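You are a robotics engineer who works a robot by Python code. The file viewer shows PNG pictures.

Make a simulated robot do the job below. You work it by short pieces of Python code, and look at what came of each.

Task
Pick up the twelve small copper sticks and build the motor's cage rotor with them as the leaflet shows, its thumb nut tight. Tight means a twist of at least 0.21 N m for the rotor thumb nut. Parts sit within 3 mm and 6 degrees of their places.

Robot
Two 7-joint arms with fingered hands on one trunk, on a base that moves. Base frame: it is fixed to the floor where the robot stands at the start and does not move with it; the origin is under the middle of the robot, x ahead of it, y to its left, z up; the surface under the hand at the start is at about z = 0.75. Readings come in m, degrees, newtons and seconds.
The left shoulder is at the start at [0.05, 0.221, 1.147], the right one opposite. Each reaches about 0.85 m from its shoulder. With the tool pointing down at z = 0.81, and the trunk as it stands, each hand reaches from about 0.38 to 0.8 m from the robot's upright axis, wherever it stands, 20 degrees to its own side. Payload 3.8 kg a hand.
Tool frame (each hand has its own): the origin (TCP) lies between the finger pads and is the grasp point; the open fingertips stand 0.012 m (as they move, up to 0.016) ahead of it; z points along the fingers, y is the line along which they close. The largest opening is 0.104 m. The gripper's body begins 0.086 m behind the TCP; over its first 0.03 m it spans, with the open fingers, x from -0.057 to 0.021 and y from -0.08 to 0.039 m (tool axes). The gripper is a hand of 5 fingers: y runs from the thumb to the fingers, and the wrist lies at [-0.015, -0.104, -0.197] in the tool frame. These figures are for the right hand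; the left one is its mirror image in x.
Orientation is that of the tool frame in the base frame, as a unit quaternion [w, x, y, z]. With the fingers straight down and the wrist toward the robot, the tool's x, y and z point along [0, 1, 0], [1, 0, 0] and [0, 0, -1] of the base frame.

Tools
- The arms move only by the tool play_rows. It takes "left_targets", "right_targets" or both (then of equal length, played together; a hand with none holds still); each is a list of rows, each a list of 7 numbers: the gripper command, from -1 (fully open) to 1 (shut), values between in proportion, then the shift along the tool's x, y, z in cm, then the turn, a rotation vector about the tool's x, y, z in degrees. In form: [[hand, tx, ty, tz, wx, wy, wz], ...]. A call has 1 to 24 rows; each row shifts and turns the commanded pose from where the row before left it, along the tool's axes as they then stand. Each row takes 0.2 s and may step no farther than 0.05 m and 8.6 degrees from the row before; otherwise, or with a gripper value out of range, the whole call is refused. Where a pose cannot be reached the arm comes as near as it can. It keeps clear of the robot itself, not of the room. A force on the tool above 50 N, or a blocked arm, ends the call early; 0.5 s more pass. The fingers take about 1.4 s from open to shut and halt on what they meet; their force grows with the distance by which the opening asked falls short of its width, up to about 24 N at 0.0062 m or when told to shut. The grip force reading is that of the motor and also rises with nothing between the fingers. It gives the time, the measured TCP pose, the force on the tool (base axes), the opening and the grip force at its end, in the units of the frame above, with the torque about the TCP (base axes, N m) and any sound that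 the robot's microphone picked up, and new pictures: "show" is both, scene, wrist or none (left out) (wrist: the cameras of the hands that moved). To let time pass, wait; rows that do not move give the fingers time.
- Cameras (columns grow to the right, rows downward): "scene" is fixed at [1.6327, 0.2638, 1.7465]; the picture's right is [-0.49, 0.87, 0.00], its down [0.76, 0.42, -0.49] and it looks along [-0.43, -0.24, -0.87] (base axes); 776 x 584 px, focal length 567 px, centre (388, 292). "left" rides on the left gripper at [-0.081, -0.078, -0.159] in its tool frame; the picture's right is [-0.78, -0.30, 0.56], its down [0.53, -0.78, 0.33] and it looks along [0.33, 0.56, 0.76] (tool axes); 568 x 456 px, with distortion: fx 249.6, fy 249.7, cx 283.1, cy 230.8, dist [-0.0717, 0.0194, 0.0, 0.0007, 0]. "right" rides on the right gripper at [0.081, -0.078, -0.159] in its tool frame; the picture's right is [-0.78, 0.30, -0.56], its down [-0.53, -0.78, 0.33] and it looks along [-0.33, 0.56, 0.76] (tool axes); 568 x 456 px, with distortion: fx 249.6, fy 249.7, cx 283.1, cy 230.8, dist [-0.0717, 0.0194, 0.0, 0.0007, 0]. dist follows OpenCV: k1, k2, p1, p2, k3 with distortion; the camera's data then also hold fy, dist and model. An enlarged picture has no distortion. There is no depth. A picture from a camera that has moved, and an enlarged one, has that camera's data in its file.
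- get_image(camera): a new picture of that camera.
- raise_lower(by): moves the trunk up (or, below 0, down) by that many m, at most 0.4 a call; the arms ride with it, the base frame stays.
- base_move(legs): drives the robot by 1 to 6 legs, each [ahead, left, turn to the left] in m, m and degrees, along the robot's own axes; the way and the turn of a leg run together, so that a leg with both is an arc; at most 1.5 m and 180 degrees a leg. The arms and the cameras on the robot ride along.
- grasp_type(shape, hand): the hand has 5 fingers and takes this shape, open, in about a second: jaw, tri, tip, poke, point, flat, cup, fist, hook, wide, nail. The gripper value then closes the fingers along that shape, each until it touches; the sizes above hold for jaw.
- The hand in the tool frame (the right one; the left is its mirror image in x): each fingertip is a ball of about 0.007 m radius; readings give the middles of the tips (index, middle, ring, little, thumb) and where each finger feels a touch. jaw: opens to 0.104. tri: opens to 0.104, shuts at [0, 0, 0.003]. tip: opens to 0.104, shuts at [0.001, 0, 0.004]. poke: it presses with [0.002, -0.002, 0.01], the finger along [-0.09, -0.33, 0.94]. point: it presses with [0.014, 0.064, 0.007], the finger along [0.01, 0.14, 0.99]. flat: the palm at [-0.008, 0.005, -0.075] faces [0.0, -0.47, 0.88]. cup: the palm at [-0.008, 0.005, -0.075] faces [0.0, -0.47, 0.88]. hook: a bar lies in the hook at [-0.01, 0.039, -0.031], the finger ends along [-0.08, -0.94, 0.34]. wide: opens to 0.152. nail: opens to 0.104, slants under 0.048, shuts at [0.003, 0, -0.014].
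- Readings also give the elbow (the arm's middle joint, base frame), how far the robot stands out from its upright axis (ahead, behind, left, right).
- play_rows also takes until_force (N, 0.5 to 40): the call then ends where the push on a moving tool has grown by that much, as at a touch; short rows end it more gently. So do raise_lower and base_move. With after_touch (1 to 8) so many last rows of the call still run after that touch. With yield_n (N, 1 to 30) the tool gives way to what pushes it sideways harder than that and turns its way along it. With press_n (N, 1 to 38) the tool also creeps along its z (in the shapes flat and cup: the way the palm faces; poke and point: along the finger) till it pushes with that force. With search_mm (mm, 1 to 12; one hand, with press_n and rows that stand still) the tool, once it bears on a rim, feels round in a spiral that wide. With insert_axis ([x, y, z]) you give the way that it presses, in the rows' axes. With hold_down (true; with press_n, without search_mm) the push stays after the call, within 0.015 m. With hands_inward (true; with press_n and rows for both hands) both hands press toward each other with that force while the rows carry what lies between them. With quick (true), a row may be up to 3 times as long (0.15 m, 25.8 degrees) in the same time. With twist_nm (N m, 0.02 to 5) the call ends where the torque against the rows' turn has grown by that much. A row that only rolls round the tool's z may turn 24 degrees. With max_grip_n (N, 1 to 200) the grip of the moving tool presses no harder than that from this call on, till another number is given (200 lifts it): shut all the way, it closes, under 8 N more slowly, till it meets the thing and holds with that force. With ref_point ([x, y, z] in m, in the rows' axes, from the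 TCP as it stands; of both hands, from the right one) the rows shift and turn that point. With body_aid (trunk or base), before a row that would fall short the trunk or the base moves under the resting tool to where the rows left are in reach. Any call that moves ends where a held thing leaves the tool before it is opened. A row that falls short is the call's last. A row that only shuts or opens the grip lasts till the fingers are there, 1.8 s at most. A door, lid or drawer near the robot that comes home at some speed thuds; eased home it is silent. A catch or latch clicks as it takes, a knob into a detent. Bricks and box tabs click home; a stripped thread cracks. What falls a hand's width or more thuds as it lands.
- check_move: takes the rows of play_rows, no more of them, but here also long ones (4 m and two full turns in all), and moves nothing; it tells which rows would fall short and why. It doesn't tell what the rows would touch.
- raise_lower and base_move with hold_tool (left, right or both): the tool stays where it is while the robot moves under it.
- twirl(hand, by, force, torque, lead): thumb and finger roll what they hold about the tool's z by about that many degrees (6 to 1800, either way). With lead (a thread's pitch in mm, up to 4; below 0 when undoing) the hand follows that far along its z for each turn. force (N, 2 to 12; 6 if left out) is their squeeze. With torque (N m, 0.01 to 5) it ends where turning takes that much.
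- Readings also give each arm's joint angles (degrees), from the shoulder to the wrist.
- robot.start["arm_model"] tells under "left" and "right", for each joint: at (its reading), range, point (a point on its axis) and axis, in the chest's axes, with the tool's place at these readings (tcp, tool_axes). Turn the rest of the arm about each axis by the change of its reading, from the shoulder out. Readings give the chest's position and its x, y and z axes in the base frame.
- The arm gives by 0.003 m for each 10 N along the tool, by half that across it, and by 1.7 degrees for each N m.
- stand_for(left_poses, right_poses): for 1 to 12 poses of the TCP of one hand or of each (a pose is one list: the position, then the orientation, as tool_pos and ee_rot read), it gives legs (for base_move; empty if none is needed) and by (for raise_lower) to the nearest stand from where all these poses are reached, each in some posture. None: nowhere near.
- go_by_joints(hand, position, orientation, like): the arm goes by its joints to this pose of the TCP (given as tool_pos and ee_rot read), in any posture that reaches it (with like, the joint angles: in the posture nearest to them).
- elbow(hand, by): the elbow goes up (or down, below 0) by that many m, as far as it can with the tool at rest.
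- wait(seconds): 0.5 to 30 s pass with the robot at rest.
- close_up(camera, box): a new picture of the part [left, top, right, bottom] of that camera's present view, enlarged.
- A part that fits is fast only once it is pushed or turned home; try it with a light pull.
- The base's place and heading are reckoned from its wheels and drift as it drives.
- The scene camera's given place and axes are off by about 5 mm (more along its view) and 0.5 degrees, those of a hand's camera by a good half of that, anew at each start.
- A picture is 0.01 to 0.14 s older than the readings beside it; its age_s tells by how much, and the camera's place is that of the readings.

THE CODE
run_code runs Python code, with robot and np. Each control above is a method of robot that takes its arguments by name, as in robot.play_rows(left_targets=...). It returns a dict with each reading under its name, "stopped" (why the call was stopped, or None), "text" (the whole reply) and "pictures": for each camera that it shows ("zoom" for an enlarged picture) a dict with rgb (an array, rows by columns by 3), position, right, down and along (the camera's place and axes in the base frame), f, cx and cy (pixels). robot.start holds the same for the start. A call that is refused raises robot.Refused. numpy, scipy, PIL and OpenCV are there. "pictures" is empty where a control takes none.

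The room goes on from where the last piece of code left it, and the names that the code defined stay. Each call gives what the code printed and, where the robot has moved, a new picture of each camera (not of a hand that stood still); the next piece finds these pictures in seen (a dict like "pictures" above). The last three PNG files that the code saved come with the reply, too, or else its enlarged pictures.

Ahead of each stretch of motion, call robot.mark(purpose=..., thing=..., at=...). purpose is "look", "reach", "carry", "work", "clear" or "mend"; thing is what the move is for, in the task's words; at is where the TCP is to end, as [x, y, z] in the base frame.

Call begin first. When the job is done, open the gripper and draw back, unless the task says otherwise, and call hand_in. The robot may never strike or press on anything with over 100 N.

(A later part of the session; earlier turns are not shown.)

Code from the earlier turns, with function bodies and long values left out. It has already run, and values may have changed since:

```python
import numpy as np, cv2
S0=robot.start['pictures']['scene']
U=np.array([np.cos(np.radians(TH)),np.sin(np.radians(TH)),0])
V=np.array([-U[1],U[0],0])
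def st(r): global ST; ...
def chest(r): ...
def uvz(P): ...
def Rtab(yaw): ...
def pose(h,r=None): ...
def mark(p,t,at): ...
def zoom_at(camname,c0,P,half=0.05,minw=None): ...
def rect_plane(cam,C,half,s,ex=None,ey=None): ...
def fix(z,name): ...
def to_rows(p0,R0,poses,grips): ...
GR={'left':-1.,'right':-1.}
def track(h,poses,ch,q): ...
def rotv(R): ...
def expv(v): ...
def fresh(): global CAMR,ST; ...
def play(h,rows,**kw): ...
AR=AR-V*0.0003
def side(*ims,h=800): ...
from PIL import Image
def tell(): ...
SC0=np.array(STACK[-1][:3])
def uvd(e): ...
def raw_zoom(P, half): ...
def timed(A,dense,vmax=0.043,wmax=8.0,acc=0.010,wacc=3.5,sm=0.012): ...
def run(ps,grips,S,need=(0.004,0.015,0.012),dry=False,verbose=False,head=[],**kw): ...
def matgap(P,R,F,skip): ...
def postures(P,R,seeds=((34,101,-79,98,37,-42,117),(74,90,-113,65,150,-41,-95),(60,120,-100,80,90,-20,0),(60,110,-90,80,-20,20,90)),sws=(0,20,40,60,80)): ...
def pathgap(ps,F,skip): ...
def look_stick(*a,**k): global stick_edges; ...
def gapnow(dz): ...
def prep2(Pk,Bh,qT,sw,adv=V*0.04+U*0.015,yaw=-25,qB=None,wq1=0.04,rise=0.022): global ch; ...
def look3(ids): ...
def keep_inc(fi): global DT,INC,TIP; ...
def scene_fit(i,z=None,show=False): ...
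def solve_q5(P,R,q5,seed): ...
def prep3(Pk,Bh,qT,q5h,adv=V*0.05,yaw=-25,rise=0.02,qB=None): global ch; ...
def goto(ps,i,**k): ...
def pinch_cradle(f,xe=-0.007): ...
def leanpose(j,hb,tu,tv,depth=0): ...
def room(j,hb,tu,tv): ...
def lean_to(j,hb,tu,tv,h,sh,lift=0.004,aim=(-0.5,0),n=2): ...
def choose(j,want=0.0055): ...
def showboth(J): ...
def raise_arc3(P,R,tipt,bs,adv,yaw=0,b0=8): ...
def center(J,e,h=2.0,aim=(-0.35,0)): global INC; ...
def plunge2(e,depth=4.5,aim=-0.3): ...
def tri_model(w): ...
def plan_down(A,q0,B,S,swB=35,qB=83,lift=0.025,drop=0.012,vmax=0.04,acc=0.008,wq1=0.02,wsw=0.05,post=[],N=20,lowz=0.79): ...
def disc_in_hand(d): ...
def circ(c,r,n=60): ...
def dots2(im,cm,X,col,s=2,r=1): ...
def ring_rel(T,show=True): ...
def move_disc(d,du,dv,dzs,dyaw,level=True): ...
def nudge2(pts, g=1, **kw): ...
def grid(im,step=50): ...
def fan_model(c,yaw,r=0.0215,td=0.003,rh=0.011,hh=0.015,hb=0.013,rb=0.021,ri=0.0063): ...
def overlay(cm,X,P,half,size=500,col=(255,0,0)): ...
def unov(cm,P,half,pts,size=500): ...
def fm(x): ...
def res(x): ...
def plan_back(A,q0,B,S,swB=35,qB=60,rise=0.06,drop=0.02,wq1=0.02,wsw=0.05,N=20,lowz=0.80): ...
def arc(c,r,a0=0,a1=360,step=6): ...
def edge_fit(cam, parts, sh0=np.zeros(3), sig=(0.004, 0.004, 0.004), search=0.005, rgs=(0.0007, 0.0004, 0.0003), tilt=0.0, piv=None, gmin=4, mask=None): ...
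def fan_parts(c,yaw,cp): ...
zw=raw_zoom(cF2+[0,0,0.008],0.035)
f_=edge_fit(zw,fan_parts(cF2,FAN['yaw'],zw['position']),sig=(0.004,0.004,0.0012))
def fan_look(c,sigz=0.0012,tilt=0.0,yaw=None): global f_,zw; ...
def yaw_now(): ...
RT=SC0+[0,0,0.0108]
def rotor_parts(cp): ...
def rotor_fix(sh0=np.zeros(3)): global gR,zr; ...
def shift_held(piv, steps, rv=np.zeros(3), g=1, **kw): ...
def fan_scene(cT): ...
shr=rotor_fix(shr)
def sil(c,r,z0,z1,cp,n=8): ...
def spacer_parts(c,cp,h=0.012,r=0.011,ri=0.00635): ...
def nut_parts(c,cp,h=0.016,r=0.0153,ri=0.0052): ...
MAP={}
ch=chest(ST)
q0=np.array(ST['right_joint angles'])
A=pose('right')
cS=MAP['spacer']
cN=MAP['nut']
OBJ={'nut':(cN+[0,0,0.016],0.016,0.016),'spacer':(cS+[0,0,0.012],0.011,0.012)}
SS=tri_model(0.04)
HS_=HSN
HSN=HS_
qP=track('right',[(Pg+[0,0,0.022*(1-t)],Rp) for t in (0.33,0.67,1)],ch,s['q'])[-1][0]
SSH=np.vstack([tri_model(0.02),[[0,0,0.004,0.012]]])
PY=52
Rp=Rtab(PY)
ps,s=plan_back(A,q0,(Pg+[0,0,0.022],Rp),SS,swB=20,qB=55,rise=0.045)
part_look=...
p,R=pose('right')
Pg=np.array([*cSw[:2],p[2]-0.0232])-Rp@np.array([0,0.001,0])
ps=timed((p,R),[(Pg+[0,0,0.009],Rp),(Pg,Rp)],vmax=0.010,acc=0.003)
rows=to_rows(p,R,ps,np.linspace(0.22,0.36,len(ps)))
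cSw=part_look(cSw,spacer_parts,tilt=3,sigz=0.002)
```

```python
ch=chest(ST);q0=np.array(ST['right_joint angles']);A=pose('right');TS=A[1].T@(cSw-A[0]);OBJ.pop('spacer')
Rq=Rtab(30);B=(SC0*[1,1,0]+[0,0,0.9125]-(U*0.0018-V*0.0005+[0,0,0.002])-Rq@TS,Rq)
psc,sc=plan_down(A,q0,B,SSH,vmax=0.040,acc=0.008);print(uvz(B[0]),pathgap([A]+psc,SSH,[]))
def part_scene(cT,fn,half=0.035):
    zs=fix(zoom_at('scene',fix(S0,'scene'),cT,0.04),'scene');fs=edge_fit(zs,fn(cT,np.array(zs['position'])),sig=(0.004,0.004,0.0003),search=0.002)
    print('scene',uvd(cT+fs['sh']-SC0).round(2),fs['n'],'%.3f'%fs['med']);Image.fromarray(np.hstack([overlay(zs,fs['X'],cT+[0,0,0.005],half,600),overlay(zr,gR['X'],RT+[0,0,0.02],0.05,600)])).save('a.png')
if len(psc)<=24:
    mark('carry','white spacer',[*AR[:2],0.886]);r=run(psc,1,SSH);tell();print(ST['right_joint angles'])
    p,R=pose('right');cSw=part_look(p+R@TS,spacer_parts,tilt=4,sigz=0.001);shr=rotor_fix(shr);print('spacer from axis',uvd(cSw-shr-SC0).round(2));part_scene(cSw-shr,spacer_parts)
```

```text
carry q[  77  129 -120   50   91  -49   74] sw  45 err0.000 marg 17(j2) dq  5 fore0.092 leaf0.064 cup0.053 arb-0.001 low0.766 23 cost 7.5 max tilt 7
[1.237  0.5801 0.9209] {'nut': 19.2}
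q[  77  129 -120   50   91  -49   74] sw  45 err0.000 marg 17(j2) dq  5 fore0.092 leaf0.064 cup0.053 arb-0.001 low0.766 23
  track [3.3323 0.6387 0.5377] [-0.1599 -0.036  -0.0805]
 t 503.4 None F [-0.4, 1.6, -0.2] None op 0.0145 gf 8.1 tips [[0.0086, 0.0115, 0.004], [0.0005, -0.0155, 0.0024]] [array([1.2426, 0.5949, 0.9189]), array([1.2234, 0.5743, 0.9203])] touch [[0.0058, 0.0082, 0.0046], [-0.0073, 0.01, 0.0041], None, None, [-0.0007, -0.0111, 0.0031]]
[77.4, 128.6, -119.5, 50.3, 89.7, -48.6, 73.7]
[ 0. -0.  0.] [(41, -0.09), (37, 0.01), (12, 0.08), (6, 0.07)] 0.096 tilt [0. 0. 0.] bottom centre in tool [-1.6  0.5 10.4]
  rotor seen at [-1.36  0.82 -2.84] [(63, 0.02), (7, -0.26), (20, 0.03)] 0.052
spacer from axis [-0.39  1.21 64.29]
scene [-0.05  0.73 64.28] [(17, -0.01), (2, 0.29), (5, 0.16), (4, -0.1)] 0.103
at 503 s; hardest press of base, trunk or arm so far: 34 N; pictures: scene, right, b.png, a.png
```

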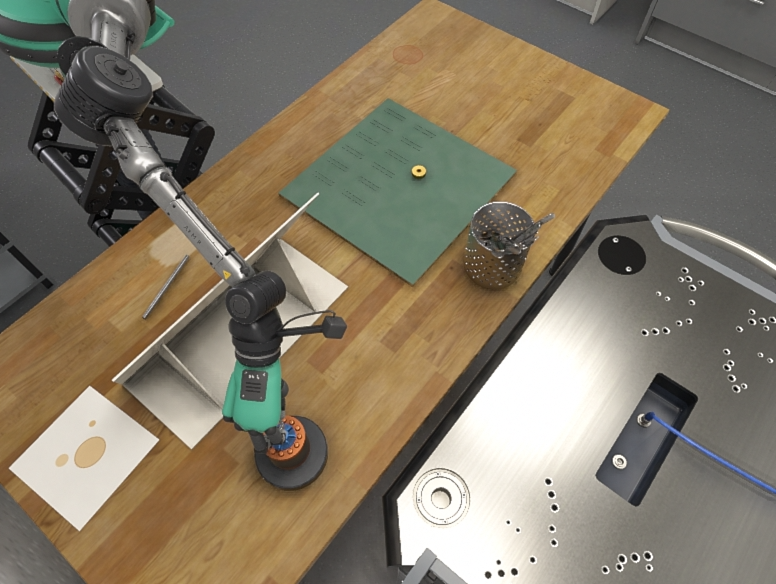

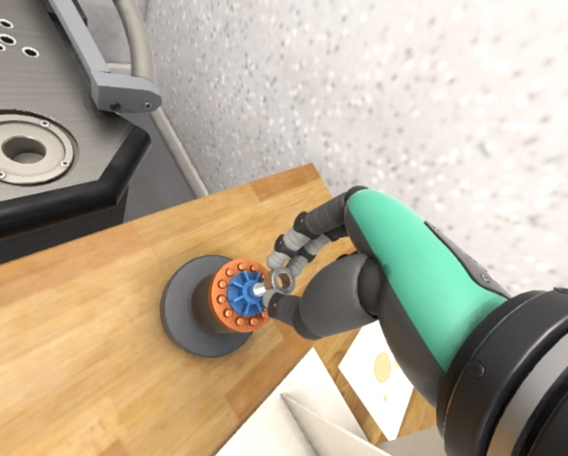

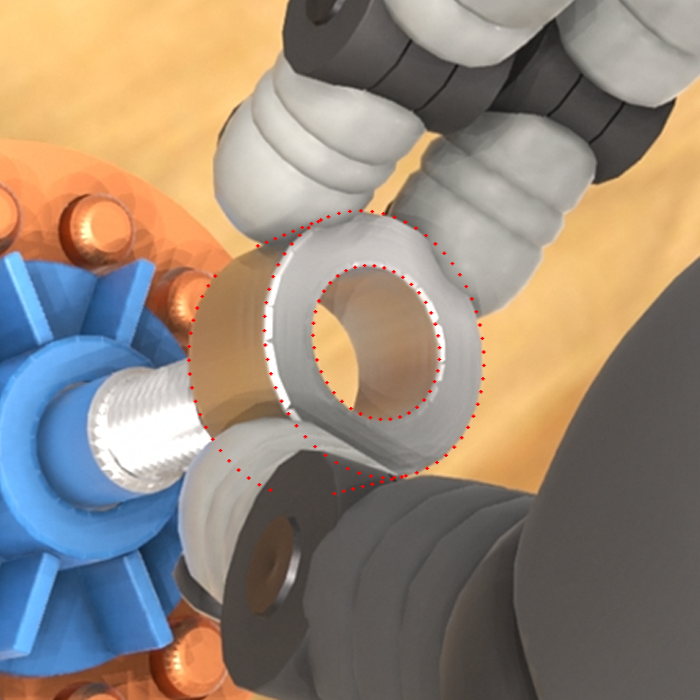

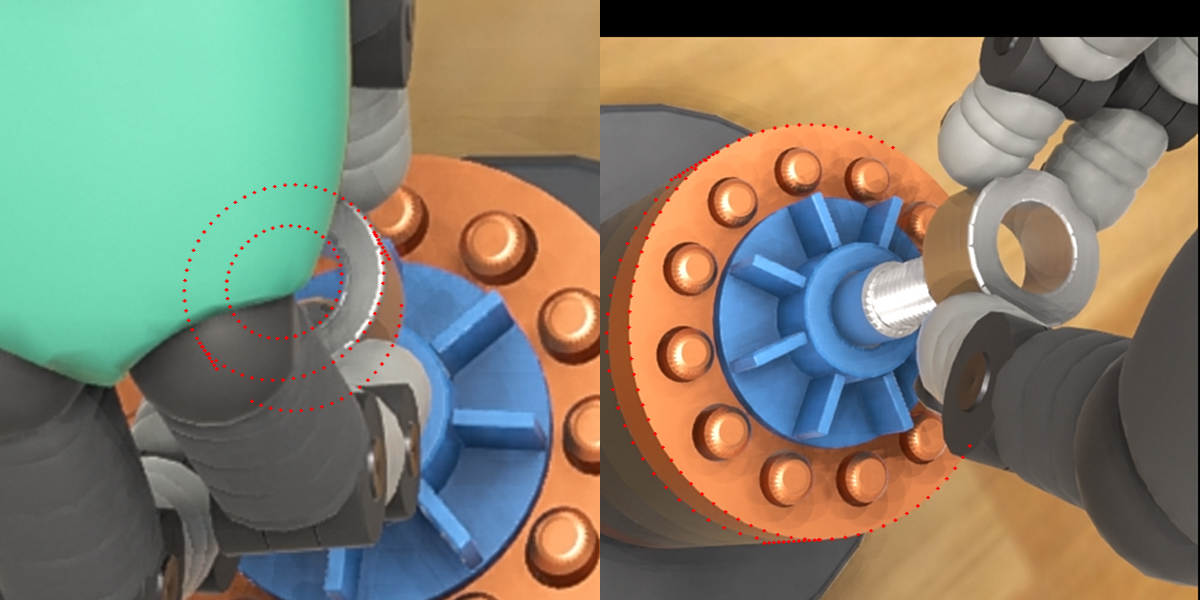

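```python
mark('carry','white spacer',[*AR[:2],0.886])
nudge2([(0.15,-0.7,-1.5,0),(0.2,-1.0,-5,0),(0.2,-1.0,-10,0),(0.2,-1.0,-16,0),(0.2,-1.0,-21,0),(0.2,-1.0,-24.5,0),(0.2,-1.0,-26.3,0)])
p,R=pose('right');cSw=part_look(p+R@TS+1e-5,spacer_parts,tilt=4,sigz=0.001);shr=rotor_fix(shr);print('spacer from axis',uvd(cSw-shr-SC0).round(2));part_scene(cSw-shr,spacer_parts)
```

```text
track [2.3915 0.1103 1.0911] [ 0.0345 -0.0425 -0.1081]
 t 505.1 None F [-0.3, 0.4, -1.0] None op 0.0145 gf 8.5 tips [[0.0086, 0.0115, 0.004], [0.0005, -0.0155, 0.0024]] [array([1.2418, 0.5934, 0.8932]), array([1.2226, 0.5728, 0.8946])] touch [[0.0049, 0.0082, 0.0042], [-0.0072, 0.01, 0.0041], None, None, [-0.0013, -0.011, 0.003]]
[ 0.12 -0.06 -0.47] [(39, -0.01), (20, 0.0), (14, -0.0), (5, -0.04)] 0.036 tilt [0.4 0.4 0. ] bottom centre in tool [-1.7  0.5 10.9]
  rotor seen at [-2.24  0.83 -2.38] [(58, 0.02), (9, -0.24), (22, 0.02)] 0.044
spacer from axis [-0.16 -0.28 37.61]
scene [-0.44 -0.8  37.6 ] [(9, -0.19), (7, 0.03), (4, 0.12), (4, -0.01)] 0.166
at 505 s; hardest press of base, trunk or arm so far: 34 N; pictures: scene, right, b.png, a.png
```

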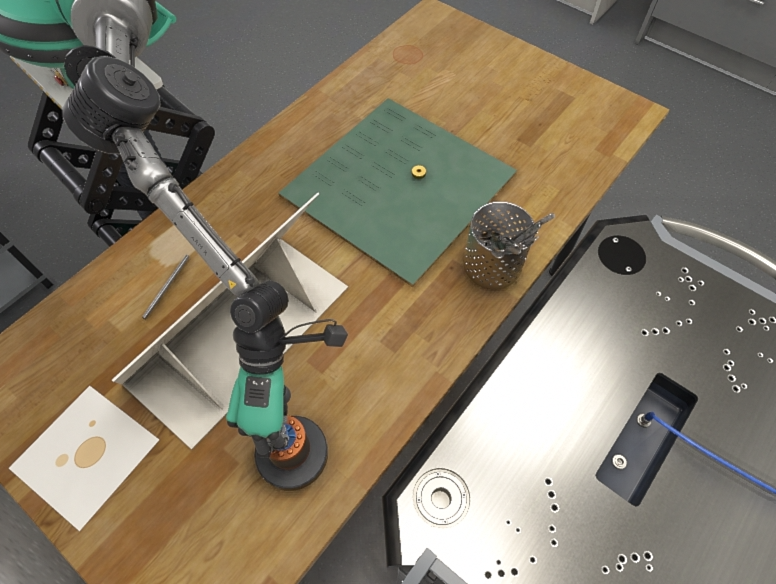

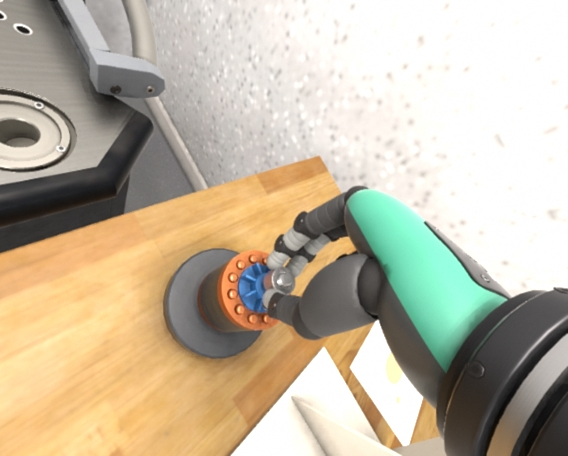

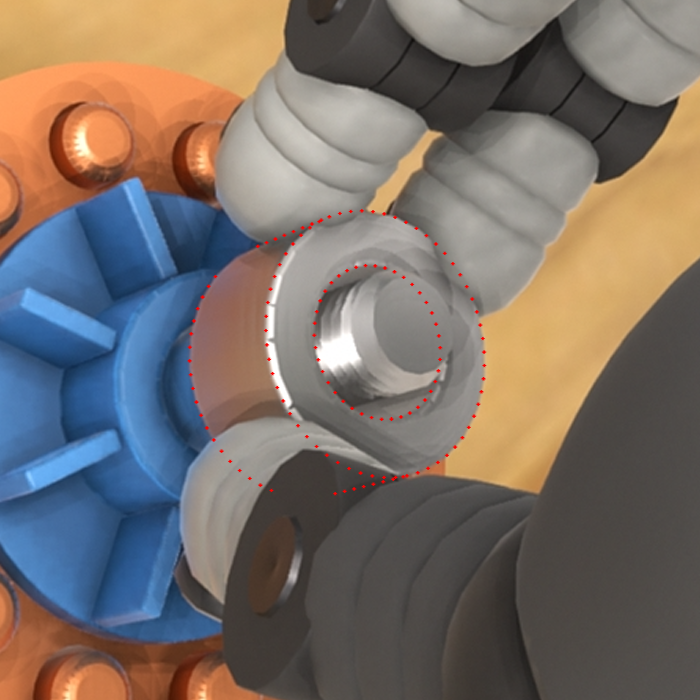

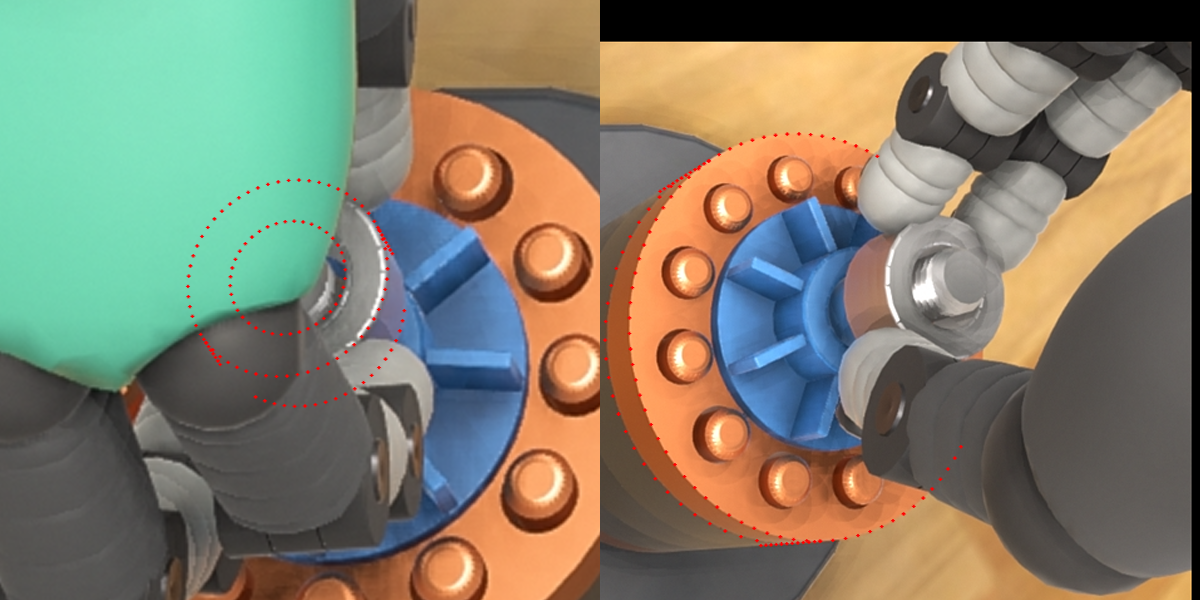

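```python
mark('carry','white spacer',pose('right')[0]-[0,0,0.0125])
nudge2([(0.2,0.4,-z_,0) for z_ in (1.2,3.2,5.8,8.6,11,12.5)])
p,R=pose('right');cSw=part_look(p+R@TS+1e-5,spacer_parts,tilt=4,sigz=0.002);shr=rotor_fix(shr);print('spacer from axis',uvd(cSw-shr-SC0).round(2));part_scene(cSw-shr,spacer_parts)
```

```text
track [ 4.3822 -1.8846  8.18  ] [ 0.3654 -0.2422 -0.2036]
 t 506.6 None F [-0.7, 0.4, 14.4] None op 0.0128 gf 7.8 tips [[0.0103, 0.0097, 0.0027], [0.001, -0.0097, 0.0015]] [array([1.2416, 0.5924, 0.8891]), array([1.2295, 0.5746, 0.8901])] touch [None, None, None, None, [0.0003, -0.0042, 0.0015]]
[ 1.06  0.3  -0.17] [(10, -0.02), (10, -0.01), (11, 0.02), (0, 0.04)] 0.129 tilt [5. 2. 0.] bottom centre in tool [-1.9  1.5 10.6]
  rotor seen at [-1.31  0.41 -2.75] [(60, 0.02), (11, -0.23), (21, 0.02)] 0.042
spacer from axis [ 2.05 -1.04 32.87]
scene [ 1.18  1.52 32.88] [(6, 0.05), (5, 0.0), (1, -0.13), (2, 0.18)] 0.166
at 507 s; hardest press of base, trunk or arm so far: 34 N; pictures: scene, right, b.png, a.png
```

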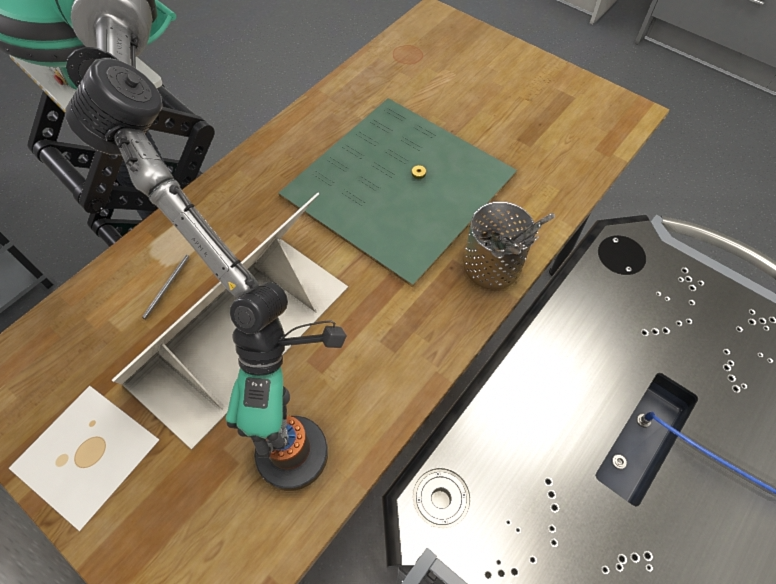

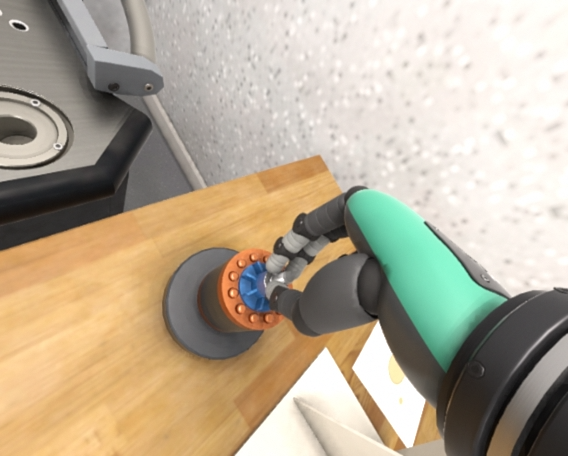

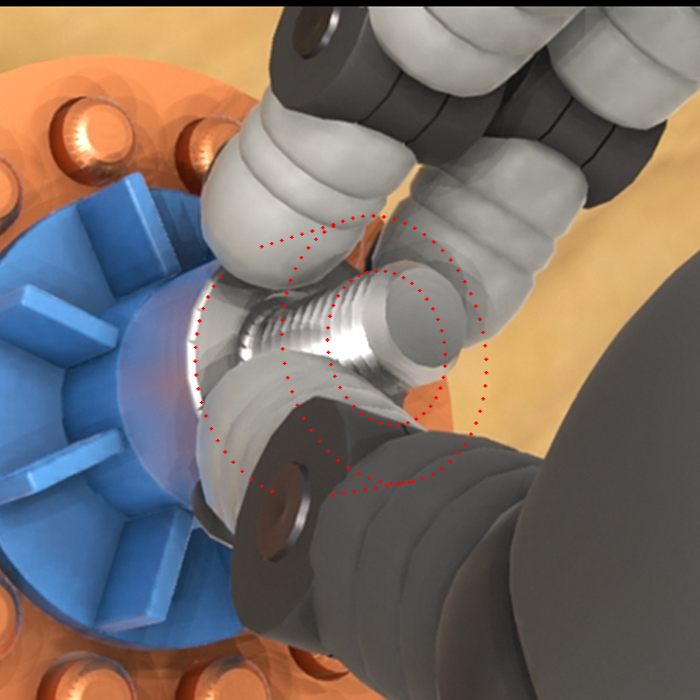

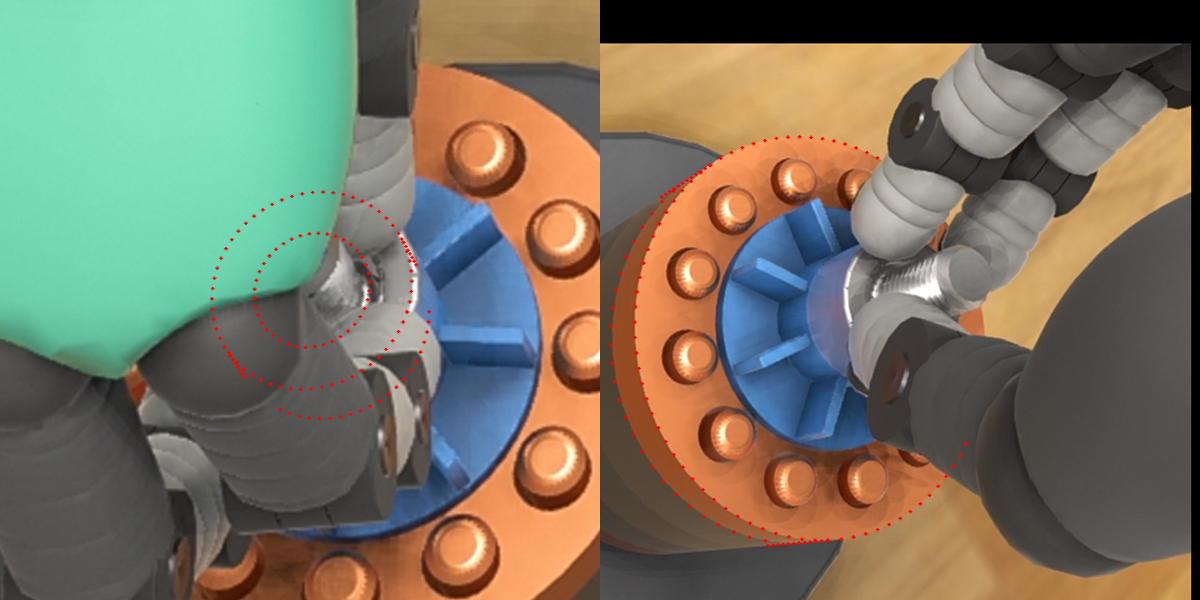

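```python
ch=chest(ST);q0=np.array(ST['right_joint angles']);A=pose('right');PY=68;Rp=Rtab(PY);Pg=cN+[0,0,0.0125];SN=tri_model(0.05)
ps,s=plan_back(A,q0,(Pg+[0,0,0.026],Rp),SN,swB=22,qB=55,rise=0.042);print([uvz(P).round(3).tolist() for P,R in ps[:6]])
qP=track('right',[(Pg+[0,0,0.026*(1-t)],Rp) for t in (0.33,0.67,1)],ch,s['q'])[-1][0];print(qP.round())
SNH=np.vstack([tri_model(0.03),[[0,0,0.002,0.016]]]);psc,sc=plan_down((Pg,Rp),qP,(np.array([*AR[:2],0.924]),Rtab(45)),SNH)
if len(ps)<=23 and s['cup']>0.03:
    up_=A[1].T@(U*0.0015-V*0.0015+[0,0,0.0075])*100
    mark('reach','rotor thumb nut',Pg);gs=np.interp(np.arange(len(ps)),[0,2,8],[0.5,0.4,0.1]);r=run(ps,gs,SN,head=[[0.6,*up_,0,0,0]]);tell();print(ST['right_joint angles'])
    if r and not r['stopped']:
        st(robot.grasp_type(shape='tip',hand='right'));GR['right']=-1;fresh();tell()
        cNw=part_look(cN+1e-5,nut_parts,half=0.03);print(uvz(pose('right')[0]))
    cT=SC0+[0,0,0.024];zs=fix(zoom_at('scene',fix(S0,'scene'),cT,0.04),'scene');ff=edge_fit(zs,spacer_parts(cT,np.array(zs['position'])),sig=(0.0003,0.0003,0.003),search=0);print('spacer on rotor',uvd(ff['sh']),ff['n']);Image.fromarray(overlay(zs,ff['X'],cT,0.04,700)).save('a.png')
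```

```text
fetch q[ 60  79 -84  90  50 -82 127] sw  15 err0.000 marg 17(j2) dq  6 fore0.063 leaf0.031 cup0.081 arb0.010 low0.789 22 cost 7.6
[[1.238, 0.579, 0.9], [1.237, 0.579, 0.918], [1.227, 0.578, 0.93], [1.206, 0.575, 0.928], [1.175, 0.57, 0.92], [1.135, 0.563, 0.911]]
[ 59.  76. -85.  87.  49. -79. 128.]
  carry q[  79  133 -119   53   92  -40   57] sw  41 err0.000 marg 13(j2) dq  5 fore0.072 leaf0.033 cup0.094 arb0.000 low0.763 24 cost 7.9 max tilt 9
q[ 60  79 -84  90  50 -82 127] sw  15 err0.000 marg 17(j2) dq  6 fore0.063 leaf0.031 cup0.081 arb0.010 low0.789 22
  track [2.0755 2.2094 0.3396] [-0.1977  0.0067 -0.4456]
 t 511.7 None F [0.2, -0.1, -0.2] None op 0.0466 gf 0.2 tips [[0.0091, 0.0299, 0.0035], [-0.0013, -0.031, 0.0019]] [array([0.6009, 0.421 , 0.8001]), array([0.5875, 0.3608, 0.8023])] touch None
[57.7, 79.7, -79.2, 91.5, 50.2, -83.7, 126.2]
 t 512.6 None F [0.3, 0.0, 0.0] None op 0.0944 gf 0.1 tips [[-0.0005, 0.0559, 0.0039], [0.0, -0.0592, 0.0022]] [array([0.62  , 0.4415, 0.7994]), array([0.576 , 0.3352, 0.8023])] touch None
[-1.69  2.13  0.09] [(66, 0.05), (33, 0.1), (6, -0.15), (9, -0.06)] 0.104 tilt [ 0. -0.  0.] bottom centre in tool [ 2.5  2.  41.4]
[0.5984 0.39   0.8039]
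spacer on rotor [-0.1068 -0.3413  0.4562] [(52, -0.1), (19, 0.1), (17, -0.06), (9, -0.05)]
at 513 s; hardest press of base, trunk or arm so far: 34 N; pictures: scene, right, b.png, a.png
```

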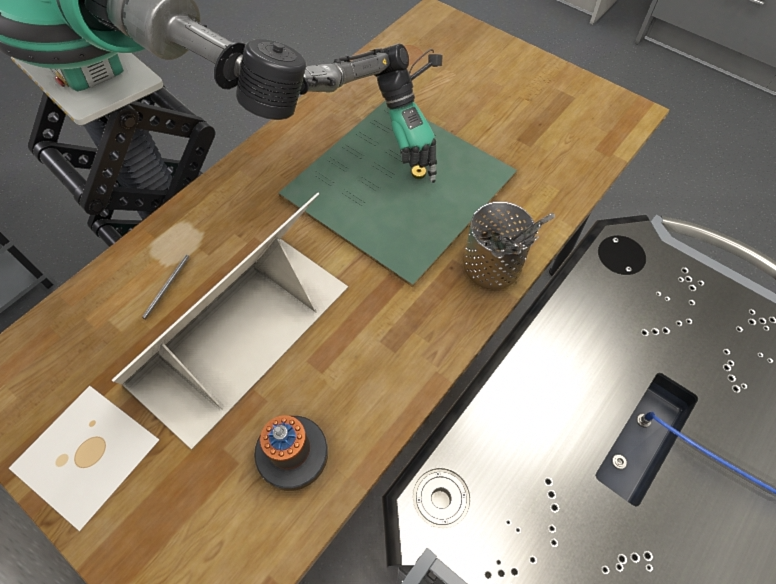

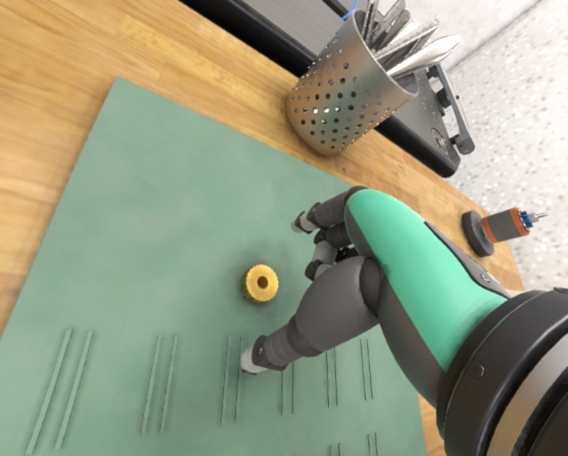

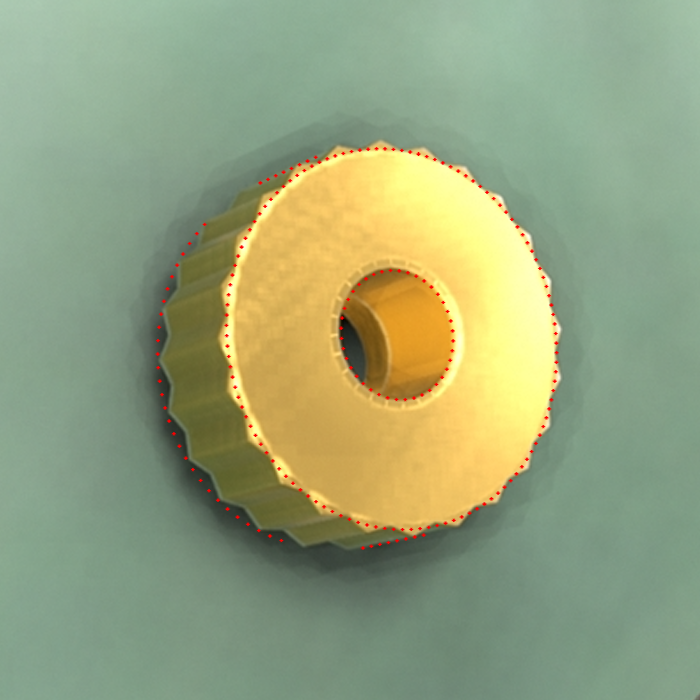

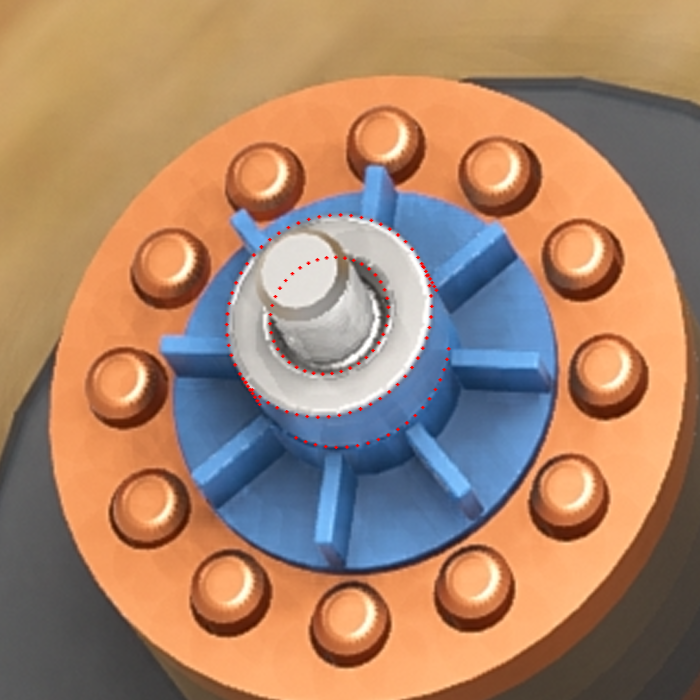

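```python
im,g_=rect_plane(zw,cNw+[0,0,0.016],0.019,20000,U,V);c_=(len(g_)-1)/2;im=im.copy()
pol=cv2.warpPolar(im,(380,720),(c_,c_),380,cv2.WARP_POLAR_LINEAR|cv2.INTER_CUBIC);pol=cv2.resize(pol,None,fx=2,fy=1)
for r_ in range(0,19): cv2.line(pol,(r_*40,0),(r_*40,25 if r_%5==0 else 10),(255,0,0),1)
Image.fromarray(side(im,pol,h=720)).save('a.png')
```

```text
at 513 s; hardest press of base, trunk or arm so far: 34 N; pictures: a.png
```

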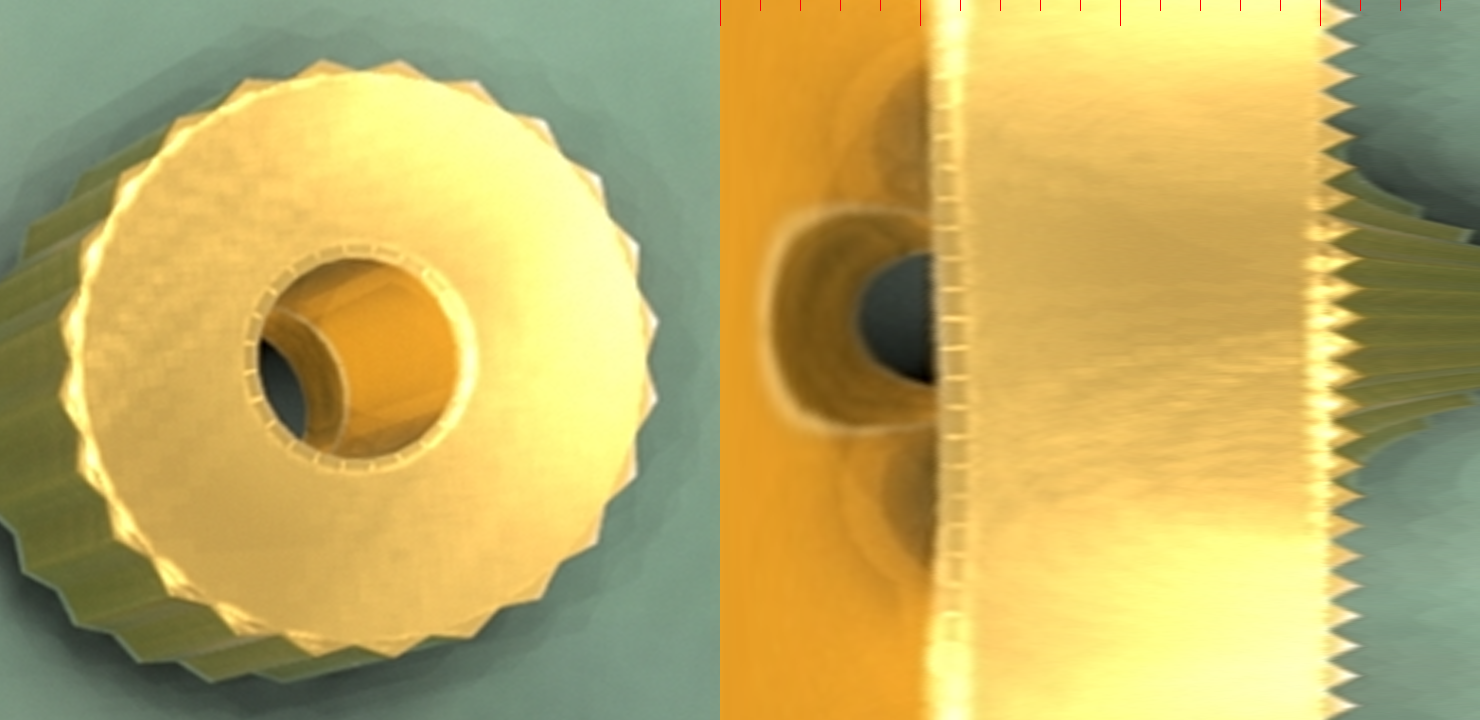

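```python
def nut_parts(c,cp,h=0.016,r=0.0153,ri=0.0053):
    return [arc(c+[0,0,h],r,step=2.3),arc(c+[0,0,h-0.0002],ri,step=6),sil(c,0.0158,0.006,h-0.001,cp)]
p,R=pose('right');Pg=np.array([*cNw[:2],p[2]-0.0288])-Rp@np.array([0.0003,0,0]);mark('reach','rotor thumb nut',Pg)
ps=timed((p,R),[(Pg+[0,0,0.012],Rp),(Pg,Rp)],vmax=0.010,acc=0.003)
rows=to_rows(p,R,ps,np.interp(np.arange(len(ps)),[0,len(ps)-2],[-0.6,0.12]));print(len(rows));play('right',rows);tell();cNw=part_look(cNw+1e-5,nut_parts,sigz=0.001);print(ST['right_fingertips'],uvz(pose('right')[0]))
```

```text
6
  track [2.1961 1.3504 2.2868] [-0.1999 -0.0856 -0.1254]
 t 514.6 None F [0.1, 1.0, -0.7] None op 0.0478 gf 3.2 tips [[-0.0004, 0.0305, 0.0039], [-0.0002, -0.0309, 0.0028]] [array([0.6084, 0.4196, 0.7732]), array([0.5855, 0.3626, 0.7742])] touch None
[ 0.71 -1.62  1.87] [(83, 0.03), (53, -0.0), (15, -0.08)] 0.095 tilt [ 0. -0.  0.] bottom centre in tool [-0.9 -0.4 12.6]
[[-0.0004, 0.0305, 0.0039], [-0.009, -0.0028, -0.0481], [-0.0256, -0.0073, -0.0568], [-0.0361, -0.0072, -0.0625], [-0.0002, -0.0309, 0.0028]] [0.5967 0.3914 0.777 ]
at 515 s; hardest press of base, trunk or arm so far: 34 N; pictures: scene, right, b.png
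```

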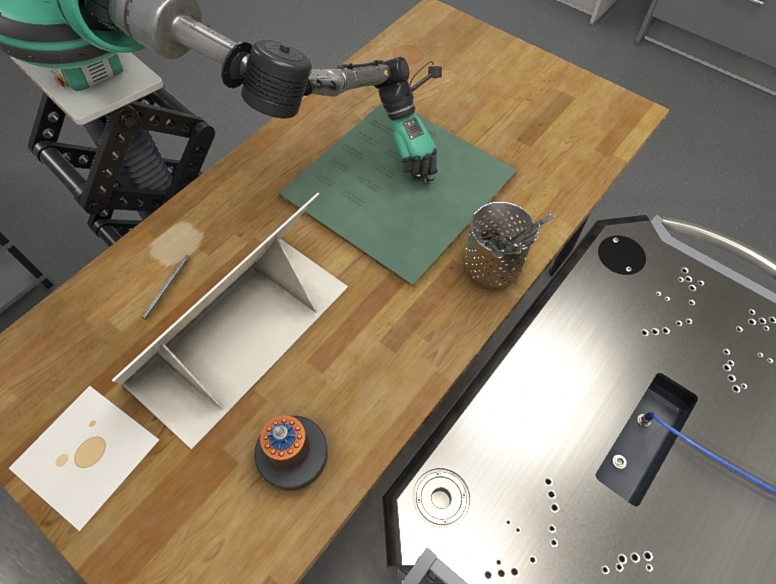

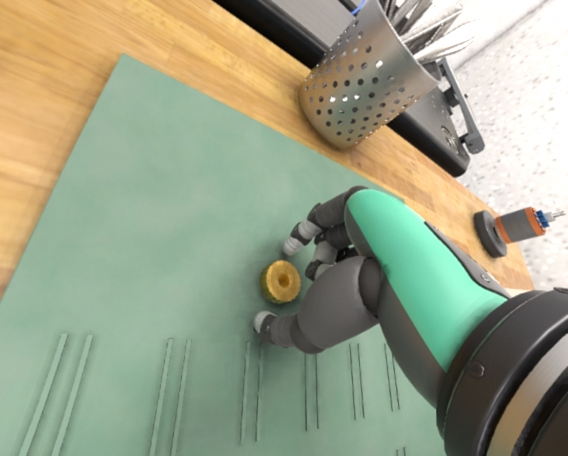

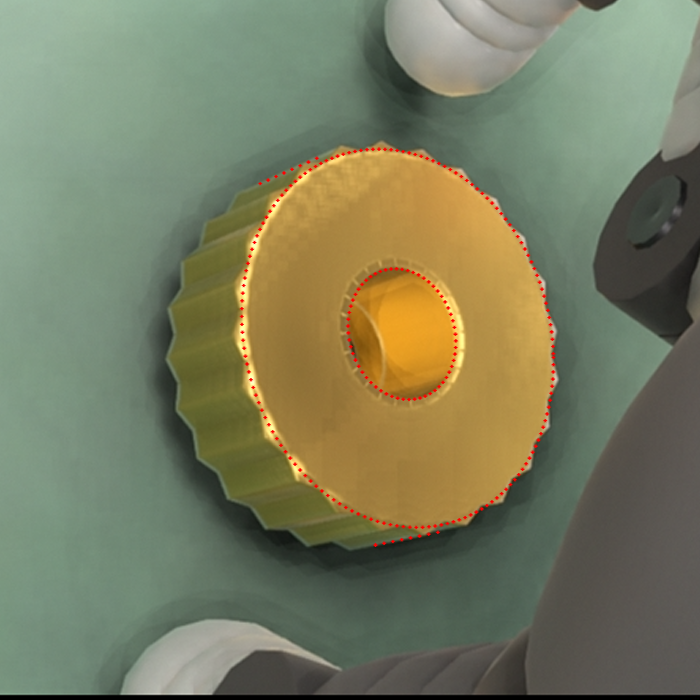

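```python
play('right',[[1,0,0,0,0,0,0]]*6,max_grip_n=10);tell();cNw=part_look(cNw+1e-5,nut_parts,sigz=0.001,tilt=3);print(ST['right_fingertips'])
```

```text
track [2.2857 1.3995 2.4898] [-0.1841 -0.0835 -0.131 ]
 t 516.9 None F [1.2, 0.0, -0.2] [0.03, 0.19, -0.01] op 0.0269 gf 9.5 tips [[0.0015, 0.0185, 0.0042], [0.0001, -0.0205, 0.0033]] [array([0.6023, 0.4092, 0.7731]), array([0.5892, 0.3725, 0.7739])] touch [[0.0002, 0.0149, 0.0042], None, None, None, [-0.0007, -0.0161, 0.0036]]
[ 0.52 -0.6   0.16] [(79, 0.0), (56, 0.0), (8, -0.13)] 0.105 tilt [-0.4 -0.   0. ] bottom centre in tool [-1.5 -0.8 12.7]
[[0.0015, 0.0185, 0.0042], [-0.0089, -0.0032, -0.0576], [-0.0252, -0.0057, -0.0643], [-0.0355, -0.0071, -0.0705], [0.0001, -0.0205, 0.0033]]
at 517 s; hardest press of base, trunk or arm so far: 34 N; pictures: scene, right, b.png
```

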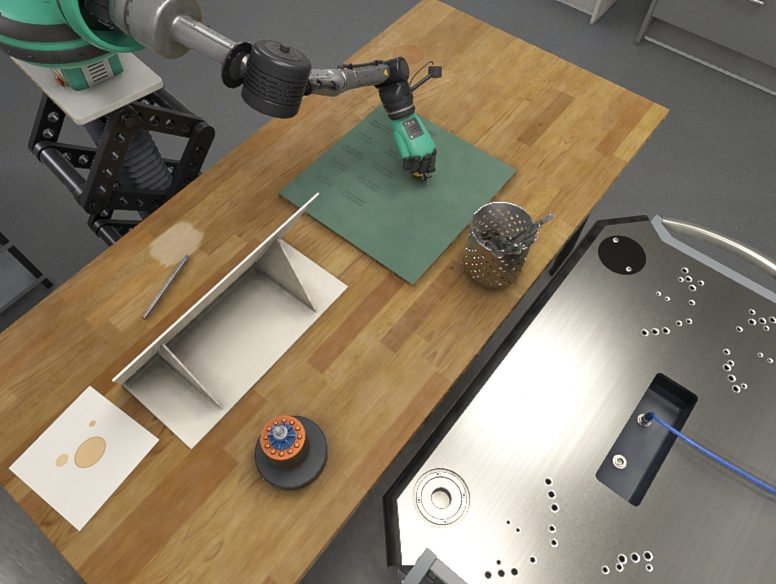

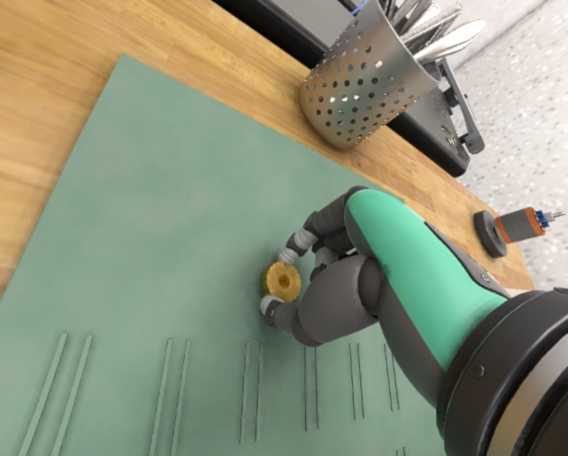

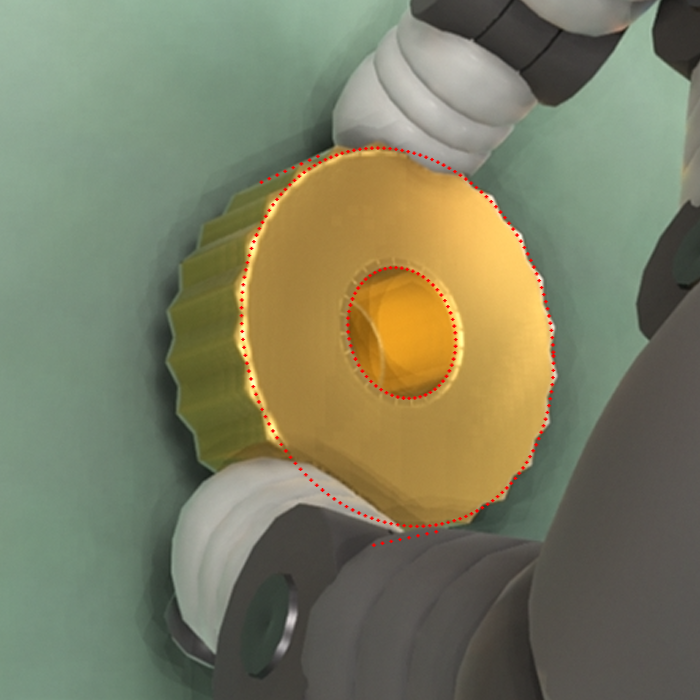

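```python
ch=chest(ST);q0=np.array(ST['right_joint angles']);A=pose('right');TN=A[1].T@(cNw-A[0]);OBJ.clear()
Rq=Rtab(42);B=(SC0*[1,1,0]+[0,0,0.9135]-(U*0.0018-V*0.0005+[0,0,0.002])-Rq@TN,Rq)
psc,sc=plan_down(A,q0,B,SNH,vmax=0.040,acc=0.008);print(uvz(B[0]))
if len(psc)<=24:
    mark('carry','rotor thumb nut',[*AR[:2],0.914]);r=run(psc,1,SNH);tell();print(ST['right_joint angles'])
    p,R=pose('right');cNw=part_look(p+R@TN+1e-5,nut_parts,tilt=5,sigz=0.001);shr=rotor_fix(shr);print('nut from axis',uvd(cNw-shr-SC0).round(2));part_scene(cNw-shr,nut_parts)
```

```text
carry q[  79  133 -118   53   91  -42   61] sw  41 err0.000 marg 13(j2) dq  5 fore0.073 leaf0.034 cup0.091 arb0.000 low0.765 24 cost 7.9 max tilt 9
[1.2378 0.5806 0.9242]
q[  79  133 -118   53   91  -42   61] sw  41 err0.000 marg 13(j2) dq  5 fore0.073 leaf0.034 cup0.091 arb0.000 low0.765 24
  track [ 2.6852 -1.3773 -0.9706] [-0.1095  0.0539 -0.1643]
 t 522.2 None F [1.1, -0.9, -0.9] None op 0.0266 gf 10.1 tips [[0.0015, 0.0185, 0.0042], [0.0001, -0.0205, 0.0033]] [array([1.2508, 0.5924, 0.9158]), array([1.2227, 0.5653, 0.9167])] touch [[-0.0003, 0.014, 0.0041], None, None, None, [-0.0012, -0.015, 0.0037]]
[79.0, 133.4, -118.2, 54.1, 89.9, -42.0, 61.6]
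[ 0. -0.  0.] [(55, -0.1), (54, -0.07), (8, -0.08)] 0.134 tilt [0. 0. 0.] bottom centre in tool [-1.5 -0.8 12.7]
  rotor seen at [-1.6   0.09 -3.45] [(60, 0.02), (7, -0.22), (18, 0.02)] 0.036
nut from axis [ 0.03 -1.31 59.78]
scene [ 0.35 -1.88 59.75] [(24, -0.02), (0, 0.34), (3, -0.14)] 0.232
at 522 s; hardest press of base, trunk or arm so far: 34 N; pictures: scene, right, b.png, a.png
```

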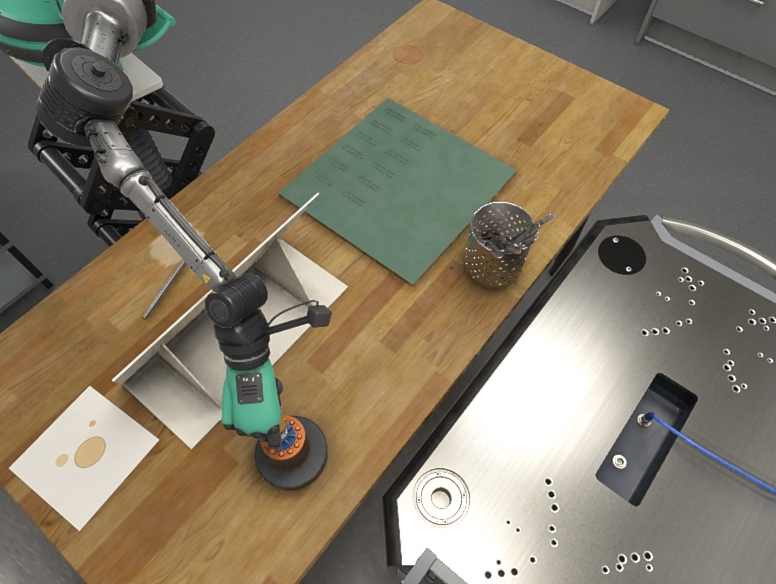

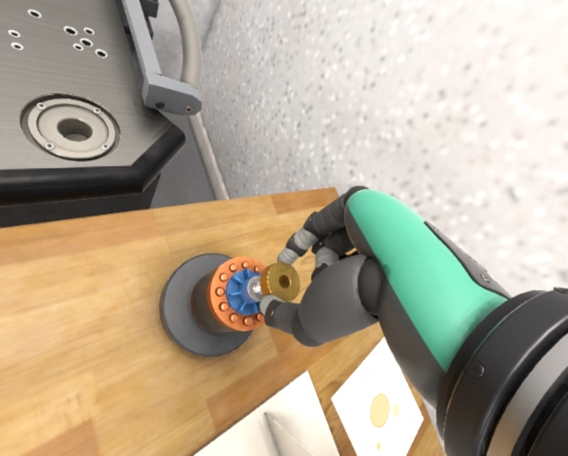

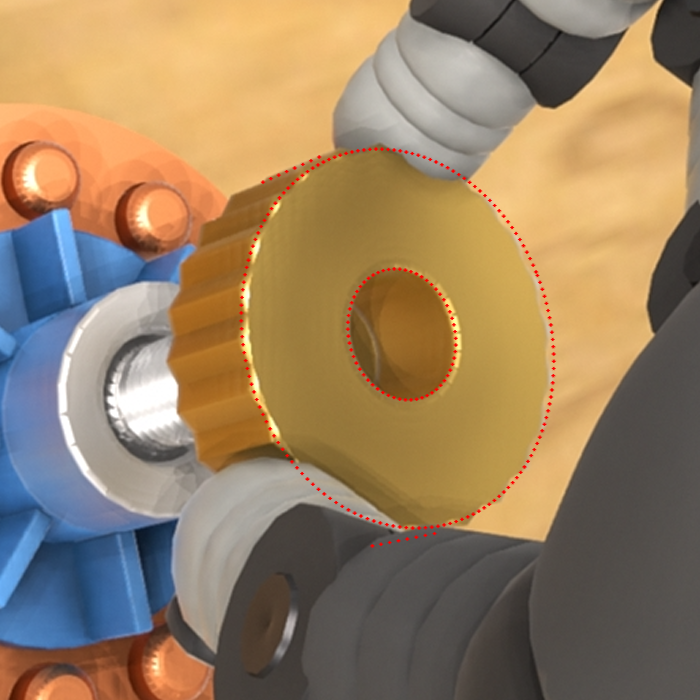

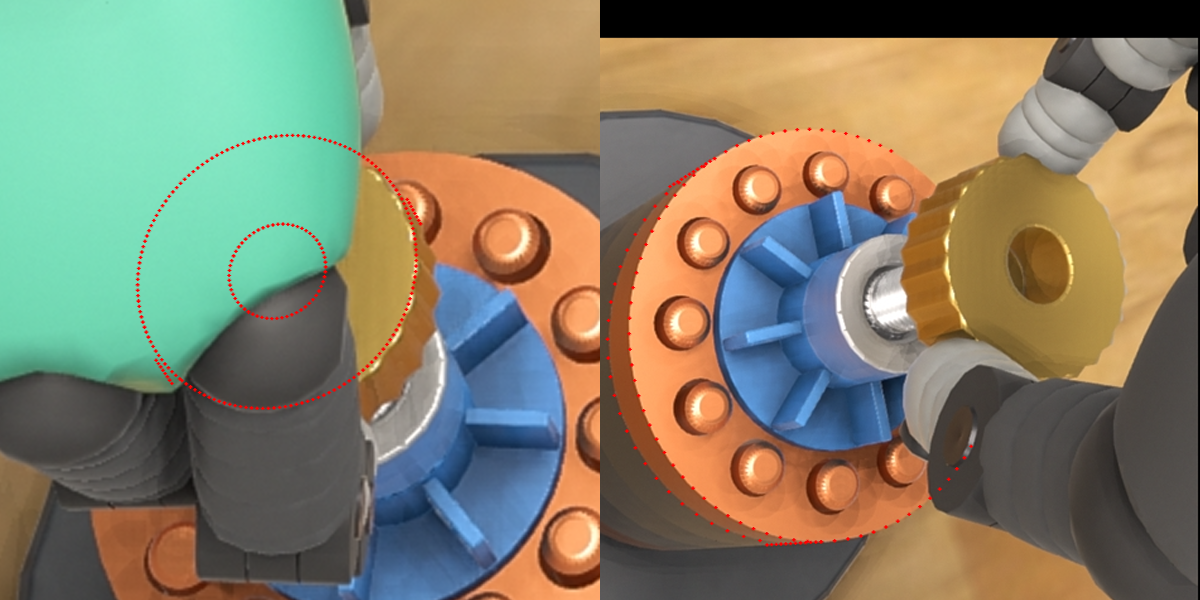

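```python
def part_look(c,fn,sigz=0.0012,tilt=0.0,half=0.03,search=0.004):
    global f_,zw
    zw=raw_zoom(c+[0,0,0.008],half);f_=edge_fit(zw,fn(c,zw['position']),sh0=np.array([7e-5,7e-5,0]),sig=(0.004,0.004,sigz),tilt=tilt,search=search,piv=c+[0,0,0.009]);p,R=pose('right')
    c2=c+[0,0,0.009]+f_['sh']-expv(f_['rv'])@np.array([0,0,0.009])
    print(uvd(f_['sh']).round(2),f_['n'],'%.3f'%f_['med'],'tilt',np.degrees(f_['rv']).round(1),'in tool axes',np.degrees(R.T@f_['rv']).round(1),'bottom centre in tool',(R.T@(c2-p)*1000).round(1))
    Image.fromarray(overlay(zw,f_['X'],c2+[0,0,0.008],half,700)).save('b.png');return c2
p,R=pose('right')
for sz in (0.0002,0.001):
    cNw=part_look(p+R@TN,nut_parts,tilt=6,sigz=sz);print('nut bottom from axis',uvd(cNw-shr-SC0).round(2))
print(np.degrees(rotv(R@Rq.T)))
```

```text
[-0.39  0.13  0.07] [(94, -0.0), (60, 0.02), (8, -0.0)] 0.064 tilt [1.8 3.  0. ] in tool axes [ 1.6  3.1 -0. ] bottom centre in tool [-0.7 -1.3 12.6]
nut bottom from axis [-0.88 -0.99 59.85]
[-0.74  0.13  0.51] [(92, 0.01), (60, 0.02), (8, 0.01)] 0.057 tilt [1.7 3.3 0. ] in tool axes [1.9 3.1 0. ] bottom centre in tool [-0.4 -1.6 12.2]
nut bottom from axis [-1.26 -1.02 60.29]
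[ 0.0748  0.1373 -0.0335]
at 522 s; hardest press of base, trunk or arm so far: 34 N; pictures: b.png
```

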